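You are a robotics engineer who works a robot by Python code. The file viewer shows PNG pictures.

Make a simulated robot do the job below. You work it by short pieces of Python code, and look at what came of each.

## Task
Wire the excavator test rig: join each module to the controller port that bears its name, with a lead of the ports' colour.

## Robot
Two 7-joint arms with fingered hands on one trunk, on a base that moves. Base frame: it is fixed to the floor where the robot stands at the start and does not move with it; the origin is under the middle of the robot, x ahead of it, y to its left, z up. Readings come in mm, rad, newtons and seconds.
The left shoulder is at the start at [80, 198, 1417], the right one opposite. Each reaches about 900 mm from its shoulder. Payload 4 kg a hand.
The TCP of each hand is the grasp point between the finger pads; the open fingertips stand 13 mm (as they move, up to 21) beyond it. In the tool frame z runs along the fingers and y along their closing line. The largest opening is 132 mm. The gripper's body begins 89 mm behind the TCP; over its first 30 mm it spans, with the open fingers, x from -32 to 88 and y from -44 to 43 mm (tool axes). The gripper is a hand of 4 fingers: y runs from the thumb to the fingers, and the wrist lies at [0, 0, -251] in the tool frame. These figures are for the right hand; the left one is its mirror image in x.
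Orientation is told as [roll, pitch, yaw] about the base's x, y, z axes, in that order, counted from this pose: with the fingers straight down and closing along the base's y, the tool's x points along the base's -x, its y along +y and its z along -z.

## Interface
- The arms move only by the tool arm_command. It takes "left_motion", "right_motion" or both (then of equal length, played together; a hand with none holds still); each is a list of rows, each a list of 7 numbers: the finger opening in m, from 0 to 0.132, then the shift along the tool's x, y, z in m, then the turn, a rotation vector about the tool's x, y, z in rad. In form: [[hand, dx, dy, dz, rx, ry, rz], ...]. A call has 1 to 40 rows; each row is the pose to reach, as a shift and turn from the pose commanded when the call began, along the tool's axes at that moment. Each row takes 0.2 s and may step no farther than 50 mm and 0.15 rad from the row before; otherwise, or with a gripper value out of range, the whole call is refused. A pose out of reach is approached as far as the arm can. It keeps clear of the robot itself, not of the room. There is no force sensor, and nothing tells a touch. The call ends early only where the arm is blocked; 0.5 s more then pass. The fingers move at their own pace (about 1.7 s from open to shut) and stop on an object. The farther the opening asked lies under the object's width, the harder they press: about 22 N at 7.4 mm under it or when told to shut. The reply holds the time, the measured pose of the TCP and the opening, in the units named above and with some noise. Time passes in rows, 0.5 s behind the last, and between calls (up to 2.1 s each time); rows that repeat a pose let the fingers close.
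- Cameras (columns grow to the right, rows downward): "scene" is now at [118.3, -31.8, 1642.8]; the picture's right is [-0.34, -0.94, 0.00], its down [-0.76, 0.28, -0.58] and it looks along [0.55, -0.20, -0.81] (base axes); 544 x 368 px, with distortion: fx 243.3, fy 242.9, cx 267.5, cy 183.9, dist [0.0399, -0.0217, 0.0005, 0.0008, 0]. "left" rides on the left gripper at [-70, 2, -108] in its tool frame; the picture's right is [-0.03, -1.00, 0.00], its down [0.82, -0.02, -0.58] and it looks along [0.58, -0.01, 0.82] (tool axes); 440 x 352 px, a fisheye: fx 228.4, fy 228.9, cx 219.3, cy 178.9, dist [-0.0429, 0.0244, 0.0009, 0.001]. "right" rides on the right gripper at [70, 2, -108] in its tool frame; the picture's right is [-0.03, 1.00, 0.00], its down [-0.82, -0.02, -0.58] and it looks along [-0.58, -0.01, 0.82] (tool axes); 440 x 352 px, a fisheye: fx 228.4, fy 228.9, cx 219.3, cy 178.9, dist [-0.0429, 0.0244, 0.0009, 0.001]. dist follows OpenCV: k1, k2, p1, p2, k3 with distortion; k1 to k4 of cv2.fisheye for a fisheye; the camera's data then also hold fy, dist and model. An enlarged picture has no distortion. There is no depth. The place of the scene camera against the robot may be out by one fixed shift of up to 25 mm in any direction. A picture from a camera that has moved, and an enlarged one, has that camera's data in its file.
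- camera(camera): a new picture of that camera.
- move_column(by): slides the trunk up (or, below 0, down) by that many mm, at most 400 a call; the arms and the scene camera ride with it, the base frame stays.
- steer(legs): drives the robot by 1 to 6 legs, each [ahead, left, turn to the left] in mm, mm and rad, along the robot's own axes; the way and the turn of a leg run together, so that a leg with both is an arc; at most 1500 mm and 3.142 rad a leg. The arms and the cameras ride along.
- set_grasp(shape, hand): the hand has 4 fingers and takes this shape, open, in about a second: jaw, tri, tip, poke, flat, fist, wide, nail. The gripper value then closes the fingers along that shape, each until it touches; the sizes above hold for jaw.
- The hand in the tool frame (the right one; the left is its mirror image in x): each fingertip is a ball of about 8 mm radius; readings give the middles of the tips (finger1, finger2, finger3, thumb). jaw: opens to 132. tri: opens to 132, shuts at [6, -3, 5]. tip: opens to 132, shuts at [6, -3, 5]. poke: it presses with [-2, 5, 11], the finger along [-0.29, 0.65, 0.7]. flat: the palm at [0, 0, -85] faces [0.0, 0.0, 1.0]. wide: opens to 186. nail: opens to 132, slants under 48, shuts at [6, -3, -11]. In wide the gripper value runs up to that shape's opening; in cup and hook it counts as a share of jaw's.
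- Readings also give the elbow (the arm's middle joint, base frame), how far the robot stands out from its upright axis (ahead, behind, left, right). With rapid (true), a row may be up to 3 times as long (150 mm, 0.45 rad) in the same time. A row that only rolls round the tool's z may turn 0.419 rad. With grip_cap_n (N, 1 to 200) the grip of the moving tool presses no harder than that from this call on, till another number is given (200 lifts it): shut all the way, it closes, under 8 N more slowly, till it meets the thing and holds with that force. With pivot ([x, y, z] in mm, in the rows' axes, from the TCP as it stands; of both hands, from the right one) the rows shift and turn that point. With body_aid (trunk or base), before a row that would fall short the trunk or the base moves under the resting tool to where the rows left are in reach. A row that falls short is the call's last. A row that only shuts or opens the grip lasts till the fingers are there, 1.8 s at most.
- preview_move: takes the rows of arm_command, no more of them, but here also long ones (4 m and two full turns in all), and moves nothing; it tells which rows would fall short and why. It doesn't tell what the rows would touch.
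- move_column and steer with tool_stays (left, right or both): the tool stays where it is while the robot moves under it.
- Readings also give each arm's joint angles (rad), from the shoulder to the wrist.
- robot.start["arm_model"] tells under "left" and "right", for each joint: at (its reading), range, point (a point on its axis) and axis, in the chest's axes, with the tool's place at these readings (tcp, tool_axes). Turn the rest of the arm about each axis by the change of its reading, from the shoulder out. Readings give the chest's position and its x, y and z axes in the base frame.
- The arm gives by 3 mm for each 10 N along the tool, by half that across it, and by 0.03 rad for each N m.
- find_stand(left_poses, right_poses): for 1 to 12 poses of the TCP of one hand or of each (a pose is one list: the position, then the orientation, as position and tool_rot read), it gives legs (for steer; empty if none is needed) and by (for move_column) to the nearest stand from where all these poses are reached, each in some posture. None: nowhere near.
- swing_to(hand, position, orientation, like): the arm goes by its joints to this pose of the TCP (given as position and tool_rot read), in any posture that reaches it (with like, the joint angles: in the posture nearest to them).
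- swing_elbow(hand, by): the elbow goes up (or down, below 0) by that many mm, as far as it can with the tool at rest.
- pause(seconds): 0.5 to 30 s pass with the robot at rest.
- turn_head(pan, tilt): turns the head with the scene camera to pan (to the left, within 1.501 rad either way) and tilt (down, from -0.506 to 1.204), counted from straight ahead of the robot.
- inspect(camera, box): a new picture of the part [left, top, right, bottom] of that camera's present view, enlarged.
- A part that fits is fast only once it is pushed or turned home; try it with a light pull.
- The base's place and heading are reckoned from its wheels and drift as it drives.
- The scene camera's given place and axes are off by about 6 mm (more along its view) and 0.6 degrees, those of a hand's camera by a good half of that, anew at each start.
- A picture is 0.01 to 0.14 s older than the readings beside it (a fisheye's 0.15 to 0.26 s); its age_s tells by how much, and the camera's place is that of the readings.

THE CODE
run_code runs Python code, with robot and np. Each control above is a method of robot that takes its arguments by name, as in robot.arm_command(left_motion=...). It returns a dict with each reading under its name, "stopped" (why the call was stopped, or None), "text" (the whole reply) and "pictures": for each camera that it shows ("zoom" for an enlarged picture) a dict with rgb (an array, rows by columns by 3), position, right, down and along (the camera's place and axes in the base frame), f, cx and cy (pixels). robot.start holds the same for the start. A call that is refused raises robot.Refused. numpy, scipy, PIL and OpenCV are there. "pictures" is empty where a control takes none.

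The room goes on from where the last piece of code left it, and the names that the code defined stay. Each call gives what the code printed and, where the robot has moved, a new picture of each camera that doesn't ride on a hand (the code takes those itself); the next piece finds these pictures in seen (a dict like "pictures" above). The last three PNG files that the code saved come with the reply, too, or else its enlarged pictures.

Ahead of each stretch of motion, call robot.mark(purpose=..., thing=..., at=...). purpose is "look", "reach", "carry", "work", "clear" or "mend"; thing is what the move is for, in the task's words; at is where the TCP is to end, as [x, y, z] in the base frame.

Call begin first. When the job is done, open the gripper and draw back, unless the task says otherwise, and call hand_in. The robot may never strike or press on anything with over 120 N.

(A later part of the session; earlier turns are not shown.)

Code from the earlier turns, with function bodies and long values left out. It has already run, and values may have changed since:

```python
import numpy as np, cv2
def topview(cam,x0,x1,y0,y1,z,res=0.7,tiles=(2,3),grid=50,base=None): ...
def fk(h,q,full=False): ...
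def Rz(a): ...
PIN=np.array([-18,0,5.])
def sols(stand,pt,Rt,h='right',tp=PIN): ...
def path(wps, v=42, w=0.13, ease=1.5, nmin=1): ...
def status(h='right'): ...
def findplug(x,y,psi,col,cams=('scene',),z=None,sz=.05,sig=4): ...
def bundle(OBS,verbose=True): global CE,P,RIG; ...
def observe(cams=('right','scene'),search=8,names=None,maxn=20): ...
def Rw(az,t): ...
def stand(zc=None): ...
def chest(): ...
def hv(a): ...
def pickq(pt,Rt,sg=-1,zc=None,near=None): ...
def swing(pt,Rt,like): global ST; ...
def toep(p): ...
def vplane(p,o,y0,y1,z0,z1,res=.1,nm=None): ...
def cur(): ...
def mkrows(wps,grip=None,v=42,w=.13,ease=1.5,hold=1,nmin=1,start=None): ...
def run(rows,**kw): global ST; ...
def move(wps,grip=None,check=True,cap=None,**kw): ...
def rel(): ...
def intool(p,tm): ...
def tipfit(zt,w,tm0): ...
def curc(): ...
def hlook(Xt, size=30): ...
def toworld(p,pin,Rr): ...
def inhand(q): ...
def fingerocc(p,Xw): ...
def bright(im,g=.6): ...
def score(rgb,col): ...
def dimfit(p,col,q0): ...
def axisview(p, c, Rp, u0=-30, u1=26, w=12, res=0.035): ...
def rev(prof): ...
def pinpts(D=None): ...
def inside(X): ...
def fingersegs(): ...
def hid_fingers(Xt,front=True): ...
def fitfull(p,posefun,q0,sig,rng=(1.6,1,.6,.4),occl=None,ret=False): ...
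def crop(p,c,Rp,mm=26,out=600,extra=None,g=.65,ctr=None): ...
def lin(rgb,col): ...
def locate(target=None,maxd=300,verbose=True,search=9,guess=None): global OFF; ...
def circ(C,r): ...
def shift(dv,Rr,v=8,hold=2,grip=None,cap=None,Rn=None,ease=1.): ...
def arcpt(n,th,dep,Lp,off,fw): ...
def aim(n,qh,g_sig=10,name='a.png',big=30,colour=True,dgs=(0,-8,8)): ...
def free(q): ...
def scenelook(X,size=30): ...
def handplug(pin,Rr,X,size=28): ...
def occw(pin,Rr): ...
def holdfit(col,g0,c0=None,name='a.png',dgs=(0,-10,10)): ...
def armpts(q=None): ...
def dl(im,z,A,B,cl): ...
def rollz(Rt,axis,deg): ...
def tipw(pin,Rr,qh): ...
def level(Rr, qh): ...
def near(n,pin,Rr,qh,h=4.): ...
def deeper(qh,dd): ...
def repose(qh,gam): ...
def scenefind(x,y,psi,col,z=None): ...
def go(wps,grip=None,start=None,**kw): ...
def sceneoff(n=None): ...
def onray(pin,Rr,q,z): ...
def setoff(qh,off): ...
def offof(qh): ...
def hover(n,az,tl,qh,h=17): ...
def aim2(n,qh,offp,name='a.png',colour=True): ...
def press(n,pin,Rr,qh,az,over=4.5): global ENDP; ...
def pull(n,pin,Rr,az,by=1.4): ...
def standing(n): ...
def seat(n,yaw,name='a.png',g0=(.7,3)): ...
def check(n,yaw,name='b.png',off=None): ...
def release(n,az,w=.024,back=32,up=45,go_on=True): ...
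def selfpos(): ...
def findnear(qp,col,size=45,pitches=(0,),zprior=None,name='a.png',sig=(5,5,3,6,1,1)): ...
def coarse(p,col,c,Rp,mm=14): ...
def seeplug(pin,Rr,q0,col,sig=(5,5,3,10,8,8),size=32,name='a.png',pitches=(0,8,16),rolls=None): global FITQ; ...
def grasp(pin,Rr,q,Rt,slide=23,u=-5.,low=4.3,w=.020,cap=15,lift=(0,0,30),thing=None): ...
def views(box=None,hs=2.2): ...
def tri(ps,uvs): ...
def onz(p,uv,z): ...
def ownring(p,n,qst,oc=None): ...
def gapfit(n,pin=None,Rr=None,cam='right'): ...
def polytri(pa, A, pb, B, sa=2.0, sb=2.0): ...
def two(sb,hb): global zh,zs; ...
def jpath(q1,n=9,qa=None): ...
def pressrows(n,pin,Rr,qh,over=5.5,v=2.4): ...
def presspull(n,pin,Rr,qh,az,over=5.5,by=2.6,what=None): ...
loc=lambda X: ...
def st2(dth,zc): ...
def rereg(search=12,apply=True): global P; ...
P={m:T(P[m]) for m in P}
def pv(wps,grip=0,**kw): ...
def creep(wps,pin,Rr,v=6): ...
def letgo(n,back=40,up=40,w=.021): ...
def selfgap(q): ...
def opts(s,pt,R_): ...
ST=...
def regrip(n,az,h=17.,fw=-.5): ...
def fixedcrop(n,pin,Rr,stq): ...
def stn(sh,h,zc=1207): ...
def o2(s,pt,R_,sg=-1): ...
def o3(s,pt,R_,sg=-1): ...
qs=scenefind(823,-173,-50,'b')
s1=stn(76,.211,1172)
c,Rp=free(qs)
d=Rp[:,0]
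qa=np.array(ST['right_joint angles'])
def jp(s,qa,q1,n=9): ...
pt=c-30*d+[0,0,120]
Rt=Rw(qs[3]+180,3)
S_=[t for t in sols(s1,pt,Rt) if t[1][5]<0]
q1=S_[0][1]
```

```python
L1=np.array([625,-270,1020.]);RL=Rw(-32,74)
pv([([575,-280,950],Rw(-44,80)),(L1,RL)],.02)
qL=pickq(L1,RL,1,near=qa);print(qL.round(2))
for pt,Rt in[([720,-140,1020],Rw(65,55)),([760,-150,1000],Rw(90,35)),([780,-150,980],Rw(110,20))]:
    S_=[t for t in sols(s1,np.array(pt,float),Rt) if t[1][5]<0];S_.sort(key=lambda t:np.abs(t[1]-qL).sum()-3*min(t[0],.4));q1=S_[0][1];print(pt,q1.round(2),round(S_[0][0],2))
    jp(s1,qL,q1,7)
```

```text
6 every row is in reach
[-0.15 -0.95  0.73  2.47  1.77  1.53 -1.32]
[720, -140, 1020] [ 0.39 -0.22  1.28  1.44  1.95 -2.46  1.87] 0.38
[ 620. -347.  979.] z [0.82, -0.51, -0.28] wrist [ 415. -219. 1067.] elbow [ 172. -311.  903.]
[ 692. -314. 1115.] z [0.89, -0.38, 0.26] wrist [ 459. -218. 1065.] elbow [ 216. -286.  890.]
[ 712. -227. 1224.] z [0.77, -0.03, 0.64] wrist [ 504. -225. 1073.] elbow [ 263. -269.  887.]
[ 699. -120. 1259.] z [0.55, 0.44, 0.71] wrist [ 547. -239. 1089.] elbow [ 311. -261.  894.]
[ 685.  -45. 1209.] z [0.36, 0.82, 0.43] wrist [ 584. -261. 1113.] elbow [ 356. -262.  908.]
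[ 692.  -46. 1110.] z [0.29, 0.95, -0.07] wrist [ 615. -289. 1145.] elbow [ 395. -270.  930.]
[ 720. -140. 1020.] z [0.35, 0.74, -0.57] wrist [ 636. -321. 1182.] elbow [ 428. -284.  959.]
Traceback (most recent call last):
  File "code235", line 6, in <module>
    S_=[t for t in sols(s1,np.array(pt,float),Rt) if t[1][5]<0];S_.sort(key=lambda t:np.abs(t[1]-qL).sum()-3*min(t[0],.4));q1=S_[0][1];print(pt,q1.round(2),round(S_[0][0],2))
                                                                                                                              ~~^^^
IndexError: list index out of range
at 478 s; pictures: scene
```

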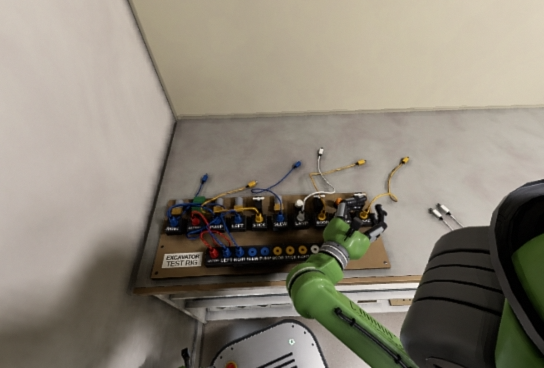

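```python
s1=stn(76,.211,1213)
L1=np.array([590,-265,968.]);RL=Rw(-36,84)
pv([([574,-279,935],Rw(-45,83)),(L1,RL)],.02)
qL=pickq(L1,RL,1,near=qa);print(qL.round(2))
for pt,Rt in[([660,-160,975],Rw(50,78)),([720,-160,965],Rw(60,66))]:
    S_=[t for t in sols(s1,np.array(pt,float),Rt) if t[1][5]<0];S_.sort(key=lambda t:np.abs(t[1]-qL).sum()-3*min(t[0],.4));q1=S_[0][1];print(pt,q1.round(2),round(S_[0][0],2))
    jp(s1,qL,q1,7)
for pt,az_,t in[([760,-150,945],85,42),([795,-148,895],115,15),([803,-149,833],130,3)]:print(pt,o3(s1,pt,Rw(az_,t)))
```

```text
5 every row is in reach
[-0.5  -1.02  0.48  2.39  1.24  1.65 -0.81]
[660, -160, 975] [ 0.62 -0.61  0.63  2.13  1.77 -1.75  1.17] 0.44
[ 585. -342.  968.] z [0.8, -0.58, -0.1] wrist [ 380. -193. 1012.] elbow [ 151. -392.  962.]
[ 643. -302. 1036.] z [0.9, -0.4, 0.16] wrist [ 408. -200. 1014.] elbow [ 149. -351.  949.]
[ 681. -247. 1088.] z [0.93, -0.13, 0.34] wrist [ 436. -214. 1017.] elbow [ 156. -313.  936.]
[ 697. -189. 1111.] z [0.89, 0.18, 0.41] wrist [ 461. -237. 1021.] elbow [ 172. -282.  926.]
[ 696. -144. 1098.] z [0.81, 0.47, 0.34] wrist [ 482. -268. 1028.] elbow [ 195. -258.  918.]
[ 682. -130. 1049.] z [0.72, 0.68, 0.12] wrist [ 496. -306. 1036.] elbow [ 222. -244.  913.]
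[ 660. -160.  975.] z [0.63, 0.75, -0.21] wrist [ 501. -349. 1046.] elbow [ 249. -239.  909.]
[720, -160, 965] [ 0.51 -0.19  0.6   1.89  1.82 -2.09  1.46] 0.68
[ 585. -342.  968.] z [0.8, -0.58, -0.1] wrist [ 380. -193. 1012.] elbow [ 151. -392.  962.]
[ 661. -276. 1041.] z [0.92, -0.34, 0.19] wrist [ 421. -189. 1010.] elbow [ 166. -344.  937.]
[ 707. -196. 1099.] z [0.92, -0.01, 0.4] wrist [ 466. -197. 1012.] elbow [ 194. -304.  918.]
[ 726. -121. 1124.] z [0.81, 0.36, 0.46] wrist [ 511. -218. 1022.] elbow [ 232. -276.  905.]
[ 726.  -75. 1103.] z [0.66, 0.68, 0.32] wrist [ 552. -252. 1037.] elbow [ 277. -263.  900.]
[ 721.  -82. 1041.] z [0.53, 0.85, 0.0] wrist [ 585. -299. 1058.] elbow [ 324. -265.  901.]
[ 720. -160.  965.] z [0.46, 0.79, -0.41] wrist [ 607. -356. 1086.] elbow [ 367. -282.  909.]
[760, -150, 945] 0.28 [0.3,-0.0,1.3,0.9,1.9,-2.6,1.4] [74,-196,-168] [236,-248,-189]           
[795, -148, 895] 0.28 [0.1,0.3,1.2,0.4,1.3,-2.6,0.8] [127,-201,-160] [296,-214,-131]           
[803, -149, 833] 0.47 [-0.0,0.2,1.1,0.5,1.0,-2.4,0.5] [116,-196,-163] [287,-193,-173]
at 478 s; pictures: scene
```

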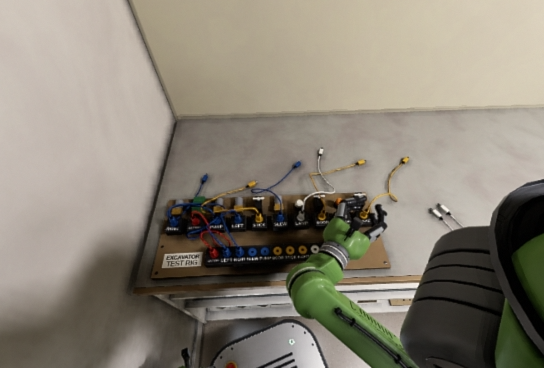

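```python
robot.mark(purpose='reach',thing='blue SLEW lead, second plug',at=(c-5*d+[0,0,4]-Rw(qs[3]+180,3)@PIN).tolist())
go([([574,-279,935],Rw(-45,83)),(L1,RL)],.02,hold=0)
ST=robot.steer(legs=[[-23,-72.5,0]]);status();print(stand())
pt,Rt=np.array([720,-160,965.]),Rw(60,66)
q1=pickq(pt,Rt,-1,near=np.array(ST['right_joint angles']));print(q1.round(2));jpath(q1,7)
T=rereg()
```

```text
t 479.3 n 4 stop None pinch [ 588.3 -264.3  968. ] w 21.5 q [-0.54, -1.04, 0.49, 2.38, 1.2, 1.7, -0.81]
t 481.0 stop None right [580.4, -341.4, 985.7] [-0.005, 1.467, 2.507] w 21.5 q [-0.539, -1.035, 0.487, 2.386, 1.204, 1.698, -0.805]
(182.4, -86.9, np.float64(0.21300703271229668), 1213.8)
[ 0.51 -0.18  0.59  1.9   1.82 -2.08  1.46]
[ 580. -342.  969.] z [0.81, -0.58, -0.1] wrist [ 375. -193. 1012.] elbow [ 153. -400.  966.]
[ 656. -275. 1041.] z [0.92, -0.35, 0.19] wrist [ 416. -188. 1009.] elbow [ 165. -351.  939.]
[ 704. -194. 1098.] z [0.92, -0.01, 0.4] wrist [ 462. -194. 1012.] elbow [ 192. -309.  919.]
[ 723. -118. 1122.] z [0.81, 0.36, 0.46] wrist [ 508. -215. 1021.] elbow [ 230. -279.  906.]
[ 725.  -72. 1102.] z [0.66, 0.68, 0.32] wrist [ 550. -250. 1036.] elbow [ 276. -264.  900.]
[ 721.  -80. 1041.] z [0.53, 0.85, 0.0] wrist [ 585. -298. 1058.] elbow [ 323. -266.  901.]
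[ 720. -160.  965.] z [0.46, 0.79, -0.41] wrist [ 607. -356. 1086.] elbow [ 366. -283.  909.]
mBEACON [ 0.6 -0.1  0. ] 10.67; cSLEW [0.  0.7 0. ] 10.65; cPUMP [0.1 0.6 0. ] 10.64; cBOOM [0.1 0.5 0. ] 10.66; cSTICK [0.1 0.4 0. ] 10.65; cBUCKET [0.1 0.3 0. ] 10.65; cLAMP [0.1 0.2 0. ] 10.66; cBEACON [0.  0.2 0. ] 10.67; 
turn 0.0007 shift [0.2 0.4 0. ] resid 0.51 scale 1.0032
at 481 s; pictures: scene, 1997_zoom.png, 1999_zoom.png, 2001_zoom.png
```

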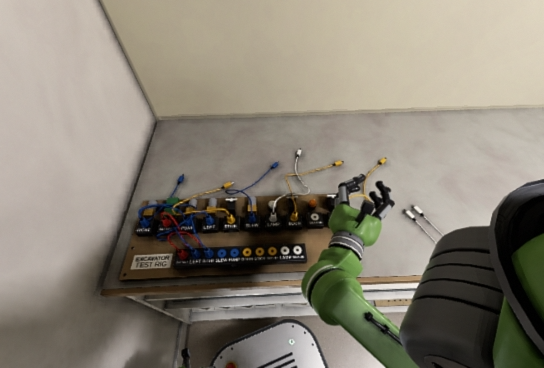

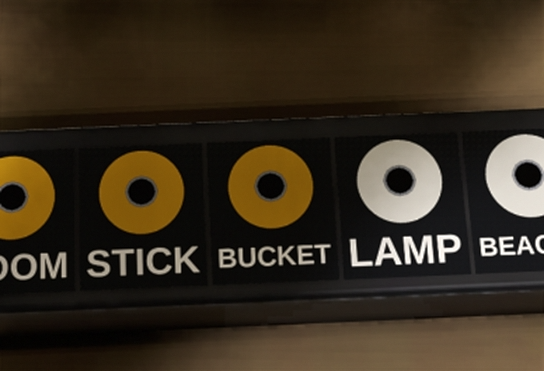

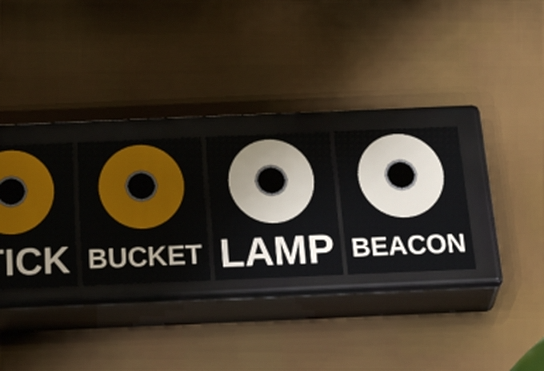

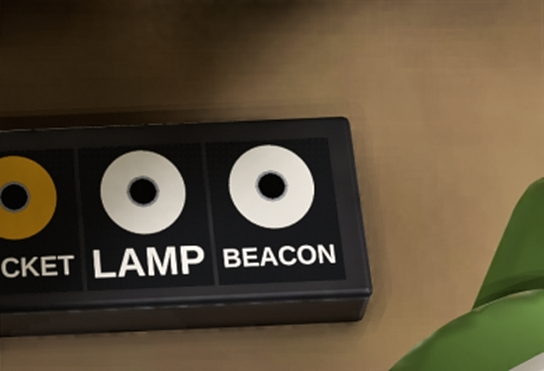

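```python
views([125,165,245,265],None)
qs=scenefind(822,-172,-50,'b')
topview('scene',500,860,-120,280,803,res=.36,tiles=(3,3))[0].save('a.png')
```

```text
scene plug [ 822.2 -171.6  802.7  -49.9    0.8    0.6] (108, 155)
at 481 s; pictures: z.png, a.png
```

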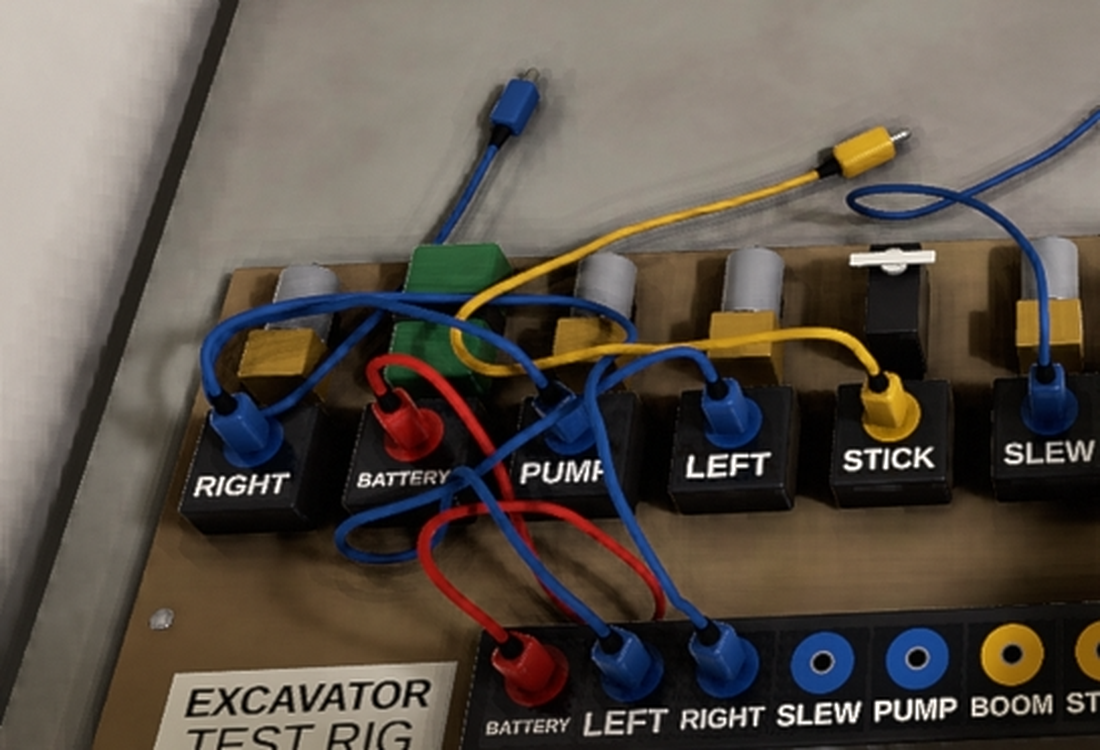

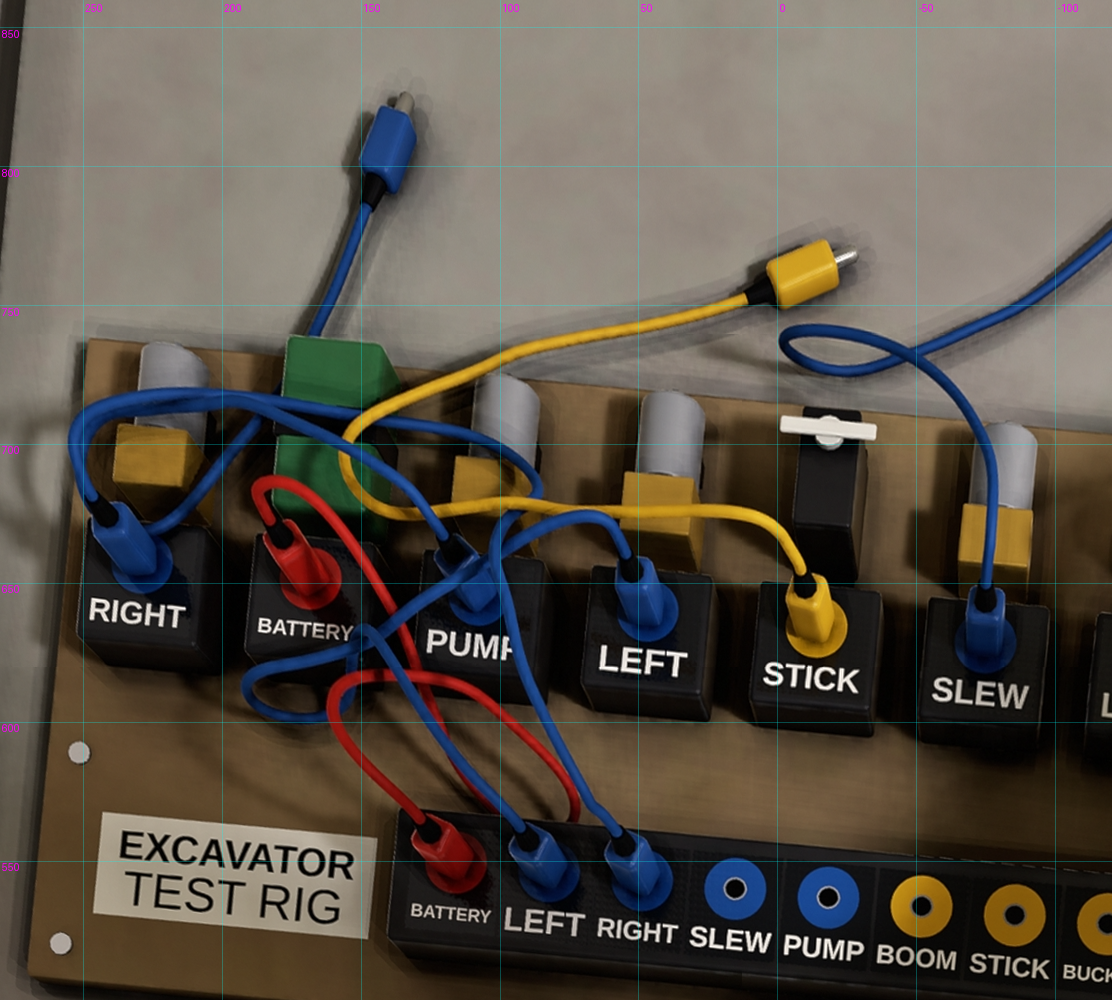

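```python
c,Rp=free(qs);d=Rp[:,0];pre=c-18*d+[0,0,30];Rg=Rw(qs[3]+180,3)
swing(pt,Rt,q1)
wps=[([765,-152,940],Rw(87,40)),(pre+[-10,4,55],Rw(117,13)),(pre,Rg)]
if pv(wps,.02):
    go(wps,.020,hold=2)
    pin,Rr,q=findnear(qs,'b');print(q.round(1),pin.round(1),(q[:3]-qs[:3]).round(1))
    views(None)
```

```text
t 486.4 stop None right [721.6, -157.3, 984.6] [-0.003, 1.155, -2.099] w 21.5 q [0.51, -0.438, 1.0, 1.635, 1.773, -2.014, 1.33]
16 every row is in reach
t 490.0 n 17 stop None pinch [ 809.2 -160.3  831.5] w 21.5 q [0.0, 0.39, 0.58, 1.04, 1.26, -2.78, 0.75]
plug [ 820.6 -173.1  805.6  -50.7    2.6   -0.2] (120, 151)
height over plug: by size 27.9, by reading 28.2
[ 820.7 -173.2  805.4  -50.7    2.6   -0.2] [ 807.8 -156.7  833.6] [-1.5 -1.6  2.7]
at 490 s; pictures: scene, a.png, h.png
```

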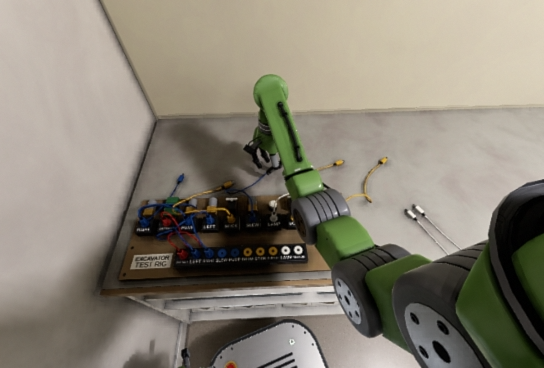

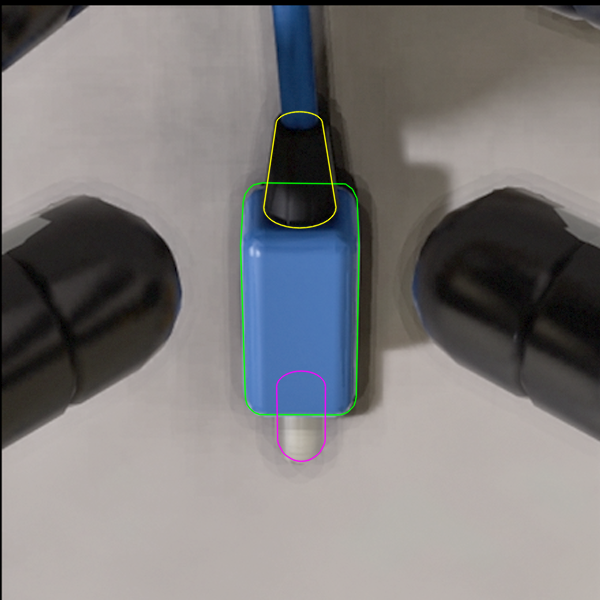

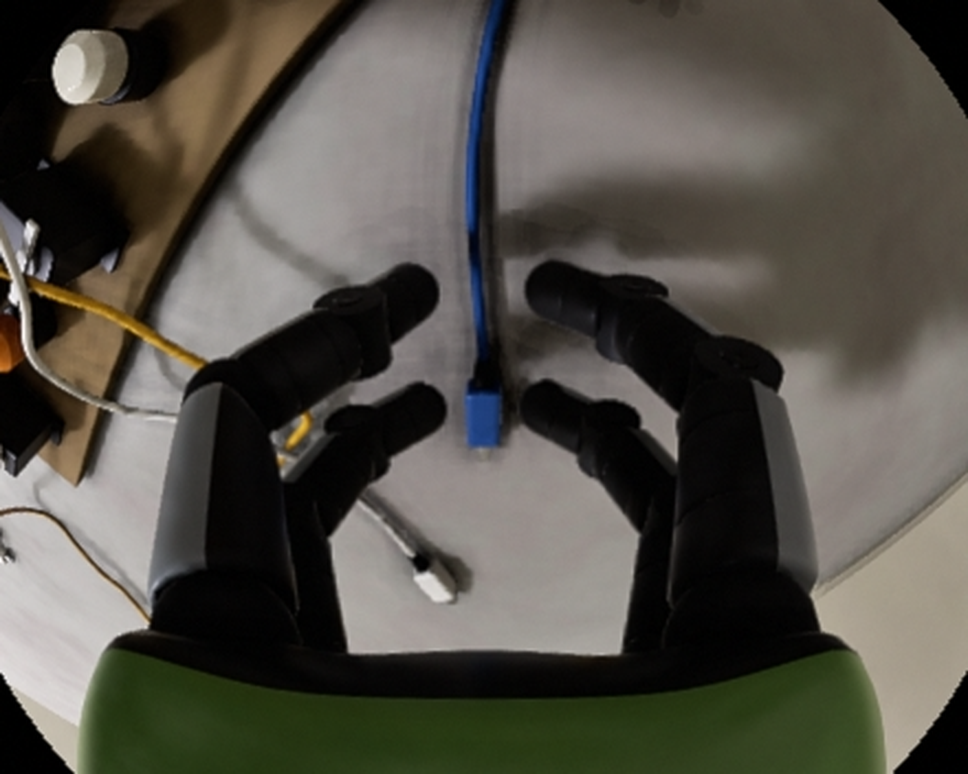

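```python
q[4]=0
tg=grasp(pin,Rr,q,Rw(q[3]+180,3),slide=0,thing='blue SLEW lead, second plug',lift=(-4,4,24))
qh=holdfit('b',91)
views(None)
```

```text
t 493.3 n 8 stop None pinch [ 820.  -170.6  809. ] w 0.0 q [0.03, 0.44, 0.46, 1.07, 1.13, -2.62, 0.59]
short [1.  2.3 1.3] [[17.6, 5.9, 6.0], [-18.4, 9.5, 4.6], [-18.3, -12.3, 5.4], [18.0, -2.3, 6.1]]
t 494.5 n 5 stop None pinch [ 817.8 -167.1  831.1] w 0.0 q [0.02, 0.41, 0.58, 1.02, 1.22, -2.71, 0.69]
[[17.6, 5.9, 6.0], [-18.4, 9.5, 4.6], [-17.5, -12.9, 3.9], [18.6, -1.7, 5.8]]
inhand [-25.8  -1.3  12.2  93.7  -3.2   0.2] (86, 118) pinch u,off [-7.4  1.   7.6]
at 495 s; pictures: scene, a.png, h.png
```

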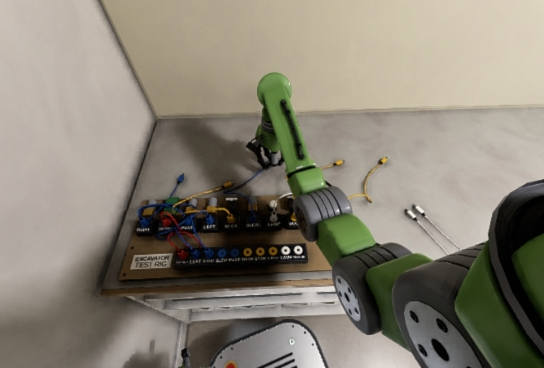

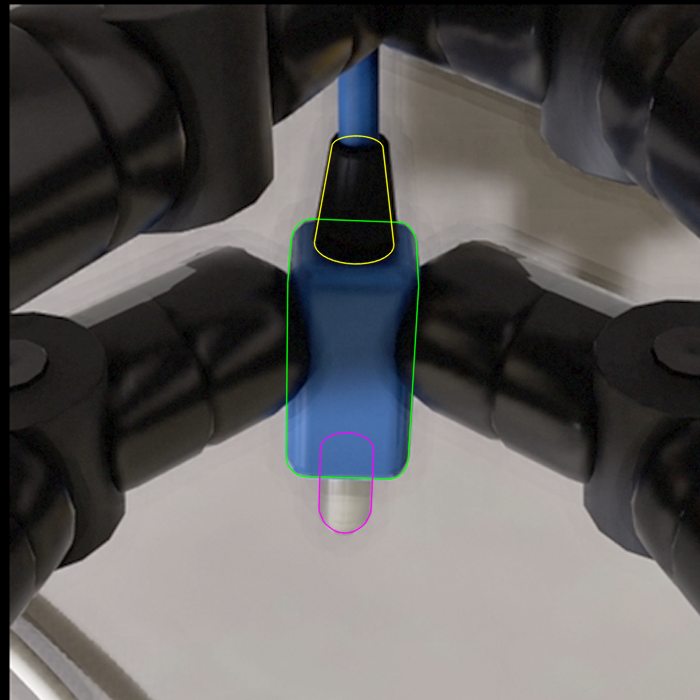

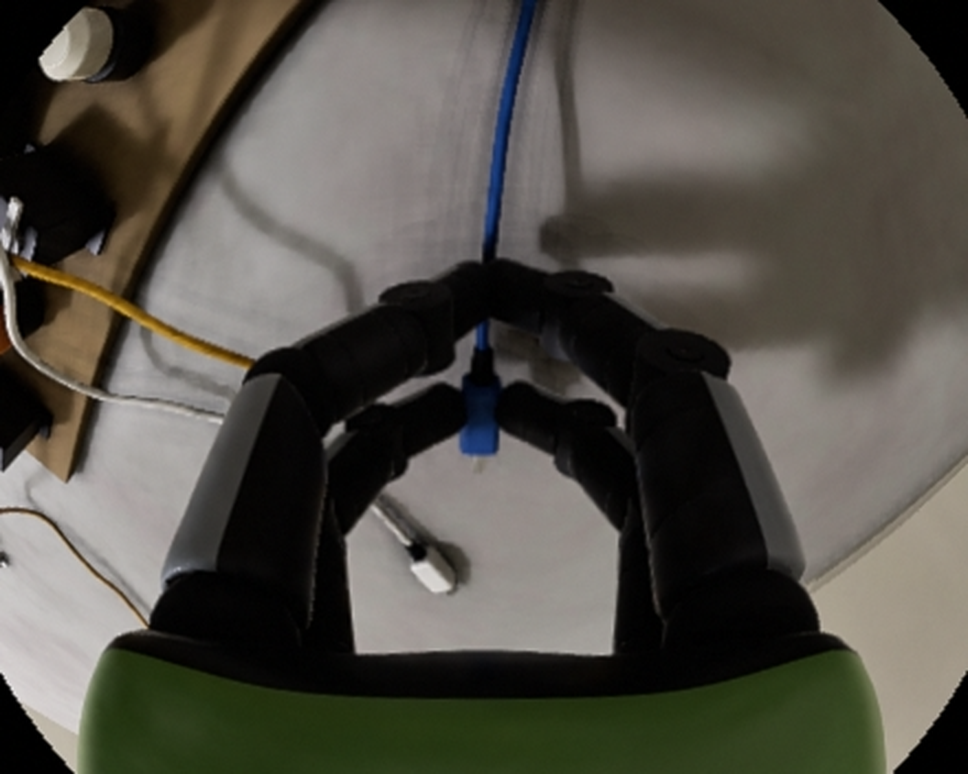

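```python
n='cSLEW';az=64
robot.mark(purpose='carry',thing='blue SLEW lead, second plug',at=(P[n]+[0,0,17]-Rw(az,78)@PIN).tolist())
wps=[([803,-148,885],Rw(116,22)),([765,-110,975],Rw(94,52)),([680,-40,1060],Rw(74,76)),([570,12,1050],Rw(66,80)),([534,14,975],Rw(64,79))]
if pv(wps,0,v=32,w=.11):
    go(wps,0,v=32,w=.11,hold=1)
    print(ST['right_fingertips'],selfgap(ST['right_joint angles']))
    views([150,150,310,280])
```

```text
24 right hand would fall short: row 17 (row 17: the arm would meet the robot's body; short by 31.0 mm and 0.035 rad; another posture of the arm reaches the last pose; with body_aid the robot looks for a place from which the rows are
at 495 s; pictures: scene
```

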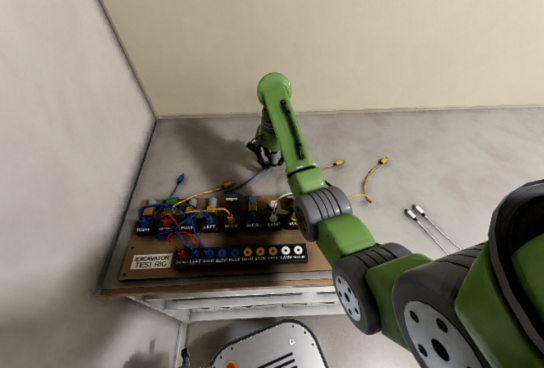

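```python
for pt_,t in [([680,-40,1060],76),([620,-10,1060],78),([570,12,1050],78),([534,14,975],78),([530,11,900],78)]:
    print(pt_);
    for a in(45,55,65):print('    ',a,o3(stand(),pt_,Rw(a,t)))
for a1,a2,a3,z1 in[(62,52,56,1050),(60,50,54,1020),(66,58,60,1000)]:
    wps=[([803,-148,885],Rw(114,22)),([765,-105,970],Rw(88,52)),([685,-30,z1],Rw(a1,74)),([580,20,z1-10],Rw(a2,77)),([536,16,950],Rw(a3,78)),([531,11,870],Rw(64,78))]
    pv(wps,0,v=32,w=.11)
```

```text
[680, -40, 1060]
     45 0.44 [-0.0,-0.6,1.0,2.1,1.0,-1.5,1.6] [-21,-199,-136] [67,-197,-283]          
     55 0.53 [0.1,-0.5,0.9,2.0,1.3,-1.6,1.5] [-6,-187,-145] [94,-199,-283]            
     65 0.64 [0.2,-0.4,0.9,1.9,1.6,-1.8,1.5] [17,-184,-156] [129,-208,-283]           
[620, -10, 1060]
     45 0.26 [-0.3,-0.9,1.0,2.3,0.7,-1.2,1.7] [-48,-234,-105] [2,-219,-269]           
     55 0.35 [-0.1,-0.8,0.9,2.2,1.1,-1.4,1.5] [-37,-204,-122] [29,-200,-281]          
     65 0.48 [0.1,-0.7,1.0,2.1,1.5,-1.6,1.4] [-25,-189,-132] [61,-196,-281]           
[570, 12, 1050]
     45 0.19 [-0.6,-1.0,0.9,2.4,0.3,-1.1,1.9] [-36,-275,-96] [-17,-263,-266]          
     55 0.20 [-0.3,-1.0,0.9,2.3,0.8,-1.2,1.5] [-53,-238,-97] [-23,-229,-266]          
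     65 0.31 [-0.1,-0.8,0.9,2.3,1.3,-1.5,1.4] [-44,-208,-115] [7,-203,-279]           
[534, 14, 975]
     45 0.15 [-0.8,-1.0,0.6,2.4,-0.2,-0.8,2.2] [-16,-302,-91] [-39,-329,-259]         
     55 0.15 [-0.5,-1.0,0.6,2.4,0.6,-0.8,1.4] [-48,-261,-91] [-79,-277,-259]          
     65 0.21 [-0.2,-0.9,0.6,2.4,1.2,-1.2,1.1] [-53,-220,-103] [-69,-223,-274]         
[530, 11, 900]
     45 0.20 [-0.9,-1.0,0.4,2.3,-0.5,-0.6,2.4] [-11,-301,-97] [-49,-345,-259]         
     55 0.20 [-0.5,-1.0,0.4,2.3,0.8,-0.5,1.1] [-44,-260,-97] [-96,-286,-259]          
     65 0.28 [-0.2,-0.9,0.4,2.3,1.3,-1.0,0.8] [-49,-218,-108] [-92,-226,-274]         
28 right hand would fall short: row 17 (row 17: the arm would meet the robot's body; short by 24.0 mm and 0.07 rad; another posture of the arm reaches the last pose; with body_aid the robot looks for a place from which the rows are i
27 right hand would fall short: row 16 (row 16: the arm would meet the robot's body; short by 9.0 mm and 0.035 rad; another posture of the arm reaches the last pose; with body_aid the robot looks for a place from which the rows are i
26 right hand would fall short: row 16 (row 16: the arm would meet the robot's body; short by 13.0 mm and 0.052 rad; another posture of the arm reaches the last pose; with body_aid the robot looks for a place from which the rows are
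at 495 s; pictures: scene
```

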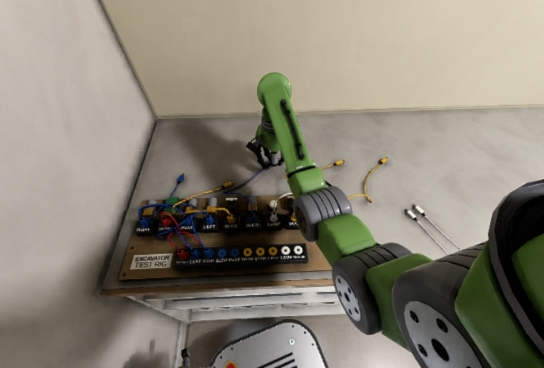

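```python
def pvd(wps,grip=0,**kw):
    rows=mkrows(wps,grip,**kw);t=robot.preview_move(right_motion=rows)['text'].split('\n')[0]
    import re;m=re.search(r'row (\d+)',t)
    if 'every row' in t:print(len(rows),'ok');return True
    k=int(m.group(1));p_,R_=cur();pts=path([(p_,R_)]+[(np.asarray(a,float),b) for a,b in wps],kw.get('v',42),kw.get('w',.13),1.5,1);a,b,u=pts[min(k,len(pts))-1]
    print(len(rows),t[28:120],'| at',a.round(),'az %.0f t %.0f'%(np.degrees(np.arctan2(b[1,2],b[0,2])),np.degrees(np.arccos(-b[2,2]))),'wrist',(a-b@PIN+b@[0,0,-251]).round());return False
pvd(wps,0,v=32,w=.11)
for W in [[([803,-140,885],114,22),([790,-50,970],88,52),([710,40,1030],66,74),([600,50,1020],60,77),([540,22,950],62,78),([531,11,870],64,78)],
          [([803,-148,885],112,22),([775,-100,960],75,55),([700,-20,1010],45,76),([590,20,1000],45,78),([536,16,940],56,78),([531,11,870],64,78)],
          [([803,-148,885],114,22),([765,-105,945],88,52),([685,-30,965],66,70),([580,20,960],62,76),([536,16,925],64,78),([531,11,870],64,78)]]:
    pvd([(p_,Rw(a,t)) for p_,a,t in W],0,v=32,w=.11)
```

```text
26  row 16 (row 16: the arm would meet the robot's body; short by 13.0 mm and 0.052 rad; anothe | at [ 686.  -30. 1000.] az 66 t 74 wrist [ 588. -251. 1088.]
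27 ok
29 ok
25  row 16 (row 16: the arm would meet the robot's body; short by 19.0 mm and 0.07 rad; another | at [680. -27. 965.] az 66 t 70 wrist [ 584. -241. 1068.]
at 495 s; pictures: scene
```

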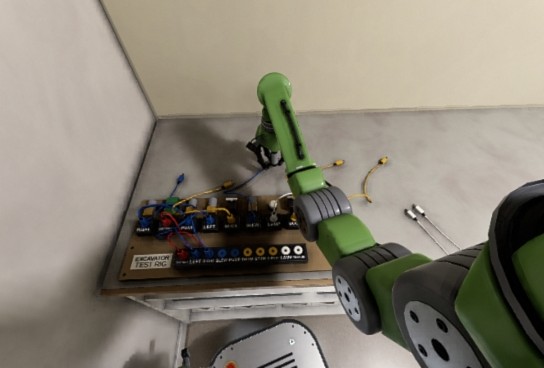

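```python
W=[([803,-142,885],112,22),([783,-75,968],80,54),([705,12,1045],52,76),([595,28,1038],50,78),([538,17,958],58,78)]
wps=[(p_,Rw(a,t)) for p_,a,t in W]
if pvd(wps,0,v=32,w=.115):
    go(wps,0,v=32,w=.115,hold=1)
    print(ST['right_fingertips'],selfgap(ST['right_joint angles']))
    views([150,150,310,280])
```

```text
26 ok
t 501.1 n 26 stop None pinch [538.3  18.3 960.1] w 0.0 q [-0.39, -1.08, 0.73, 2.27, 0.85, -0.79, 1.16]
[[17.6, 5.9, 6.0], [-18.4, 9.5, 4.6], [-17.5, -12.9, 3.9], [18.6, -1.7, 5.8]] (array([ -59., -254.,  -79.]), array([ -81., -263., -249.]))
at 503 s; pictures: scene, z.png, h.png
```

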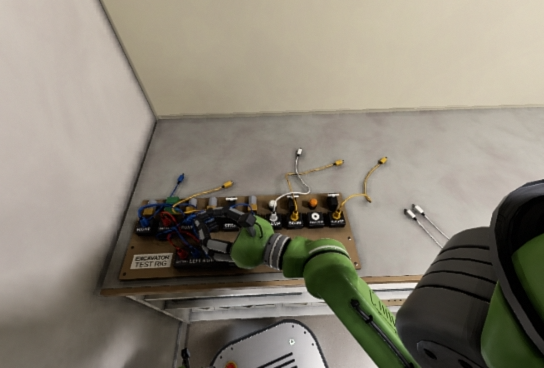

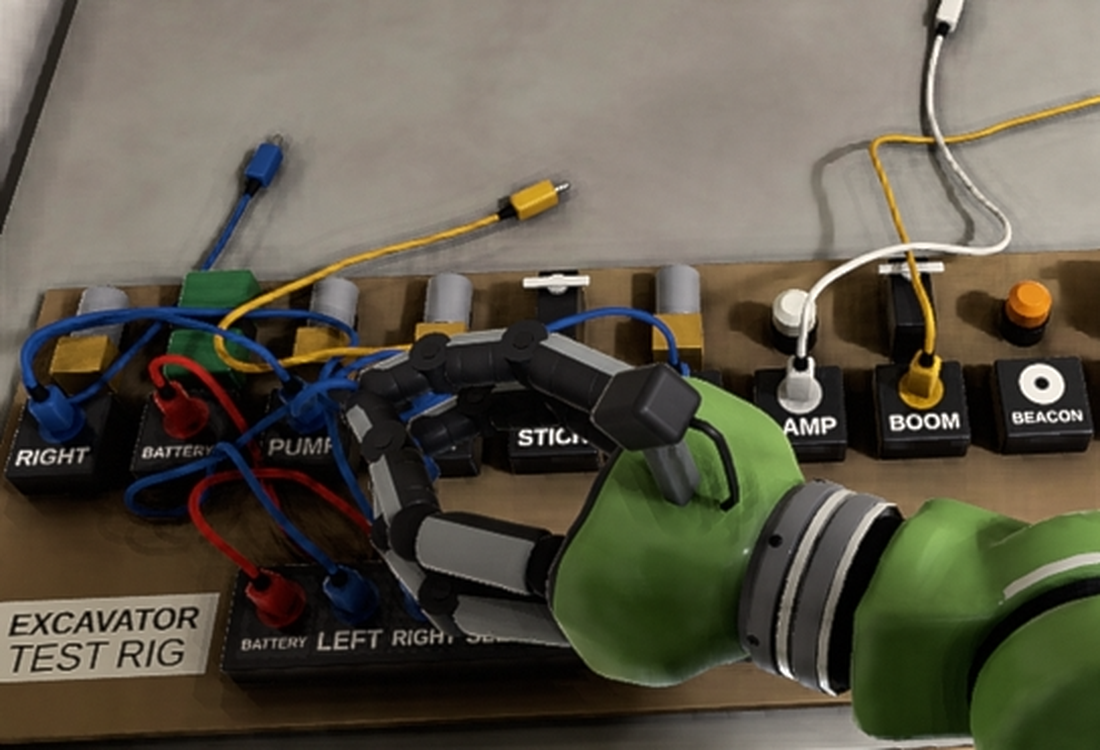

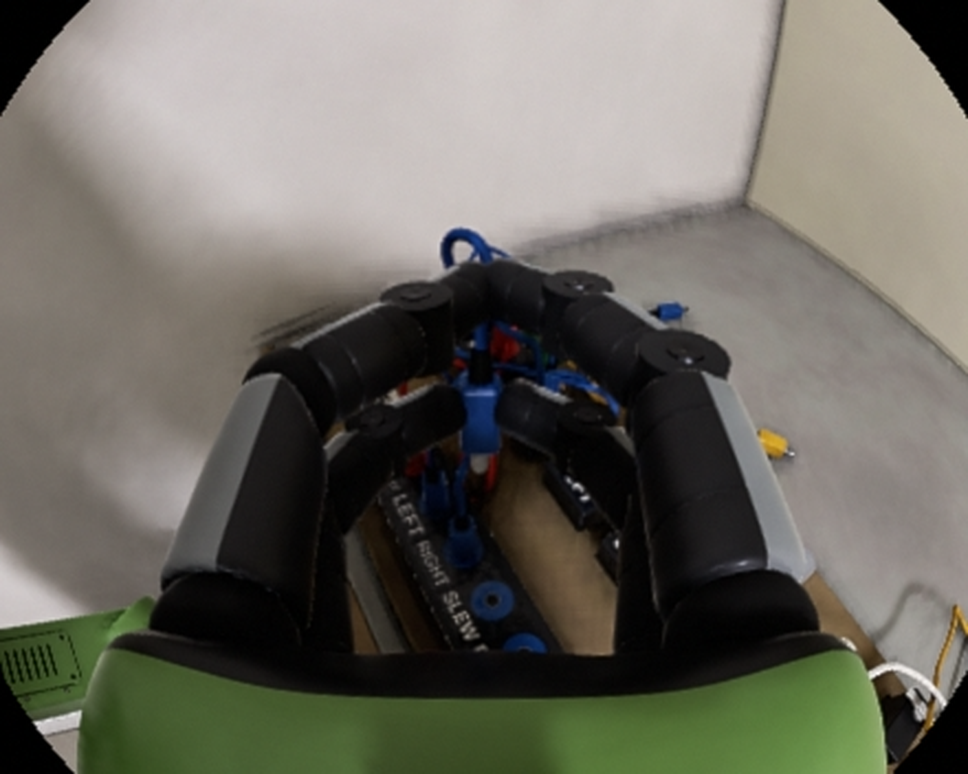

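```python
qh=setoff(qh,6.7)
tg,Rt=hover(n,az,78,qh)
wps=[(tg+[0,-2,35],Rt),(tg,Rt)]
if pvd(wps,0,v=18,w=.05):
    go(wps,0,v=18,w=.05,hold=2)
    pin,Rr,qh=aim2(n,qh,6.7)
    views([150,170,290,280])
```

```text
8 ok
t 508.0 n 9 stop None pinch [529.8  13.6 873.5] w 0.0 q [-0.23, -0.88, 0.39, 2.2, 1.33, -0.87, 0.61]
inhand [-22.8  -1.    8.5  92.2  -1.7   0.3] (106, 119) pinch u,off [-4.7  0.9  3.7] | axis [-0.08 -0.23 -0.97] tilt 14.1 tip-port [-4.4  2.8 21. ] pinch-port [-3.2  4.7 45.4] OFF [-2.5  2.3 -1.4]
  blended off 5.7 tip-port [-3.7  4.1 19.2]
at 514 s; pictures: scene, a.png, z.png, h.png
```

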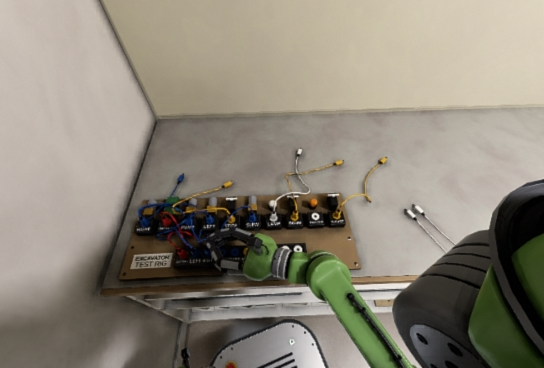

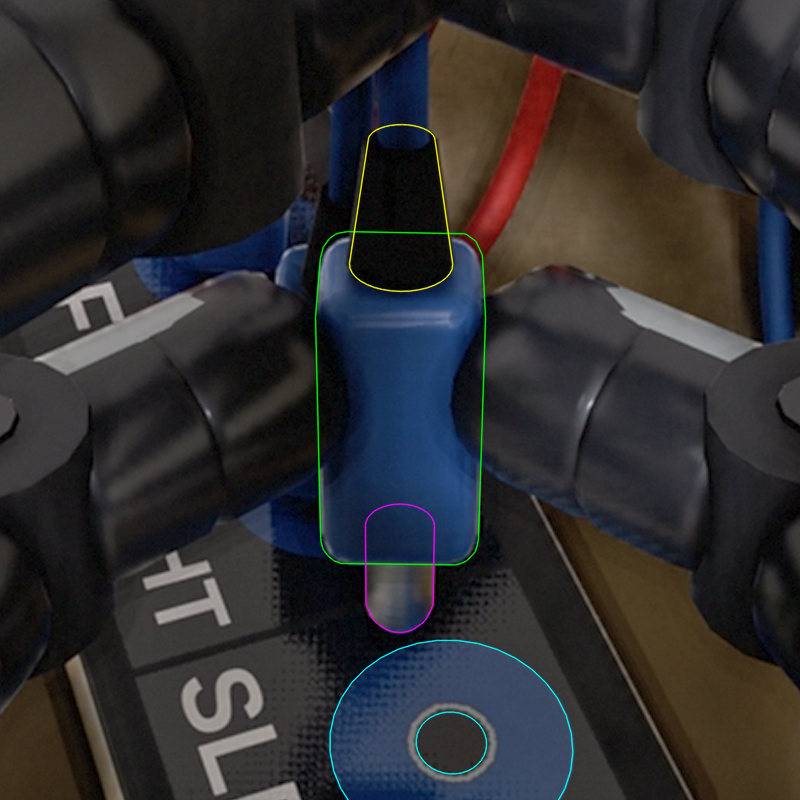

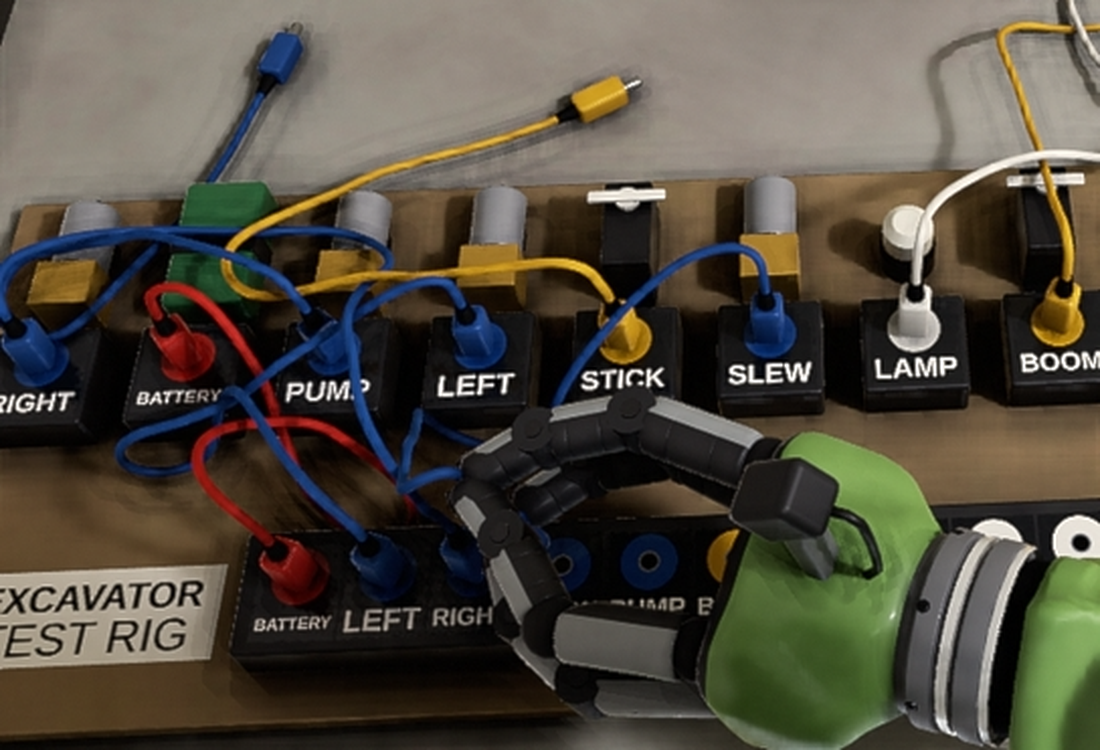

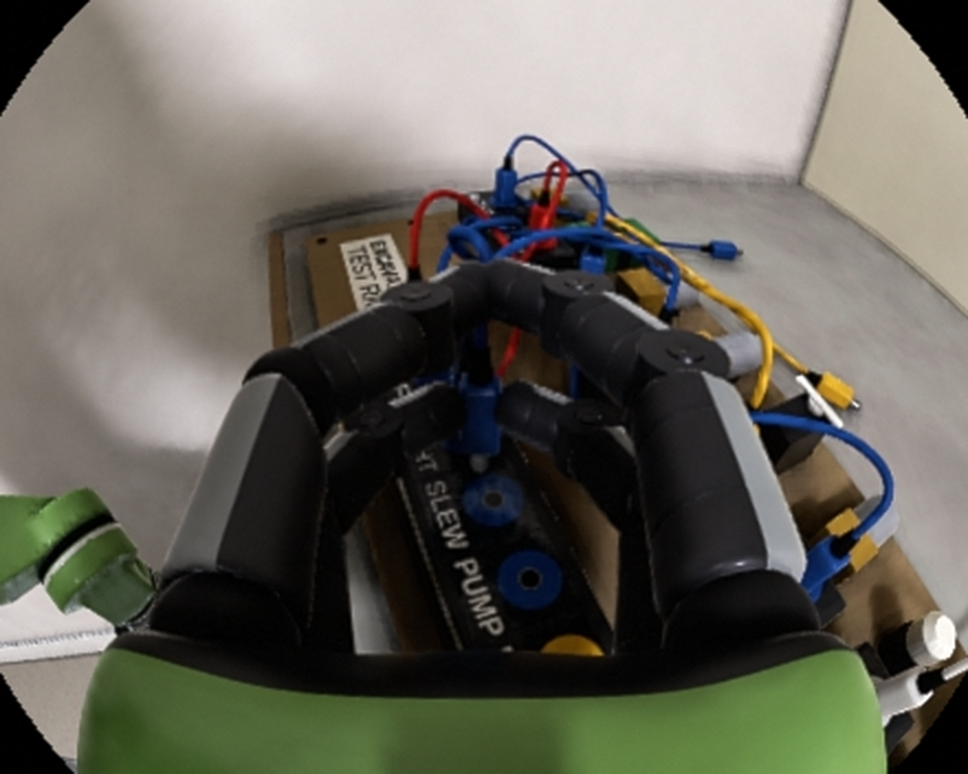

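```python
near(n,pin,Rr,qh)
pin,Rr,qh=aim2(n,qh,5.8,colour=False)
```

```text
t 517.8 n 6 stop None pinch [536.1   8.1 858.5] w 0.0 q [-0.16, -0.85, 0.36, 2.15, 1.43, -0.93, 0.55]
inhand [-22.1  -1.    7.6  91.7  -1.5  -0.1] (103, 117) pinch u,off [-4.1  0.9  2.8] | axis [-0.1  -0.21 -0.97] tilt 13.6 tip-port [ 0.5 -3.3  6. ] pinch-port [ 2.4 -1.  29.6] OFF [-2.8  3.8 -1.2]
  blended off 4.7 tip-port [ 1.2 -1.9  4.2]
at 518 s; pictures: scene, a.png
```

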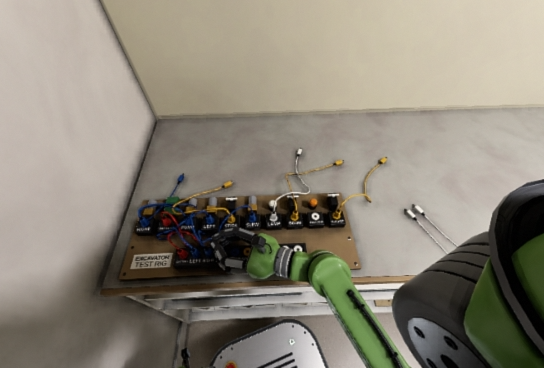

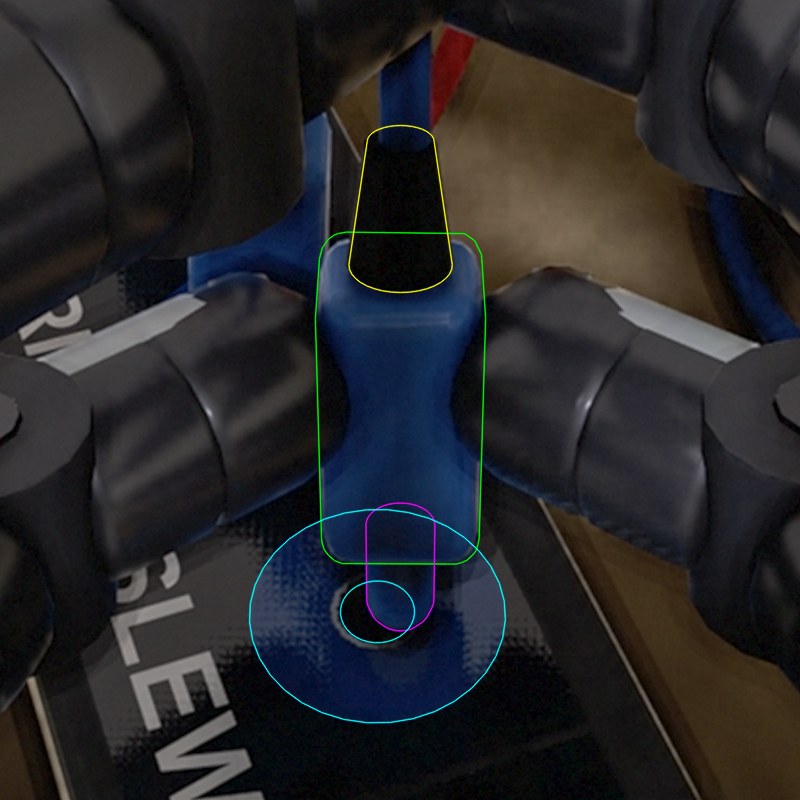

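```python
qh=setoff(qh,6.1);tip,u=tipw(pin,Rr,qh);print((tip-P[n]).round(1),qh.round(1))
g,pin,Rr=presspull(n,pin,Rr,qh,az,what='blue plug in the controller port SLEW')
```

```text
[ 1.7 -0.9  2.9] [-24.6  -1.1  10.9  91.7  -1.5  -0.1]
t 520.3 n 12 stop None pinch [531.5   1.9 846.9] w 0.0 q [-0.13, -0.85, 0.33, 2.14, 1.5, -0.94, 0.47]
seat gap 1.47 [63.4  2.7 -0.8] (75, 99) pinch-port [-1.1 -5.3 18.2]
short of command [0.8 0.6 4.3] [[17.6, 5.9, 6.0], [-18.4, 9.5, 4.6], [-17.4, -11.5, 5.4], [18.0, -1.1, 3.9]]
t 521.4 n 5 stop None pinch [531.9   2.9 849.5] w 0.0 q [-0.14, -0.86, 0.34, 2.15, 1.48, -0.94, 0.49]
seat gap 0.56 [63.6 -1.   0.6] (79, 102) pinch-port [-1.3 -5.1 19.1]
pull mm 1.66 hand rose 0.94
at 521 s; pictures: scene, b.png
```

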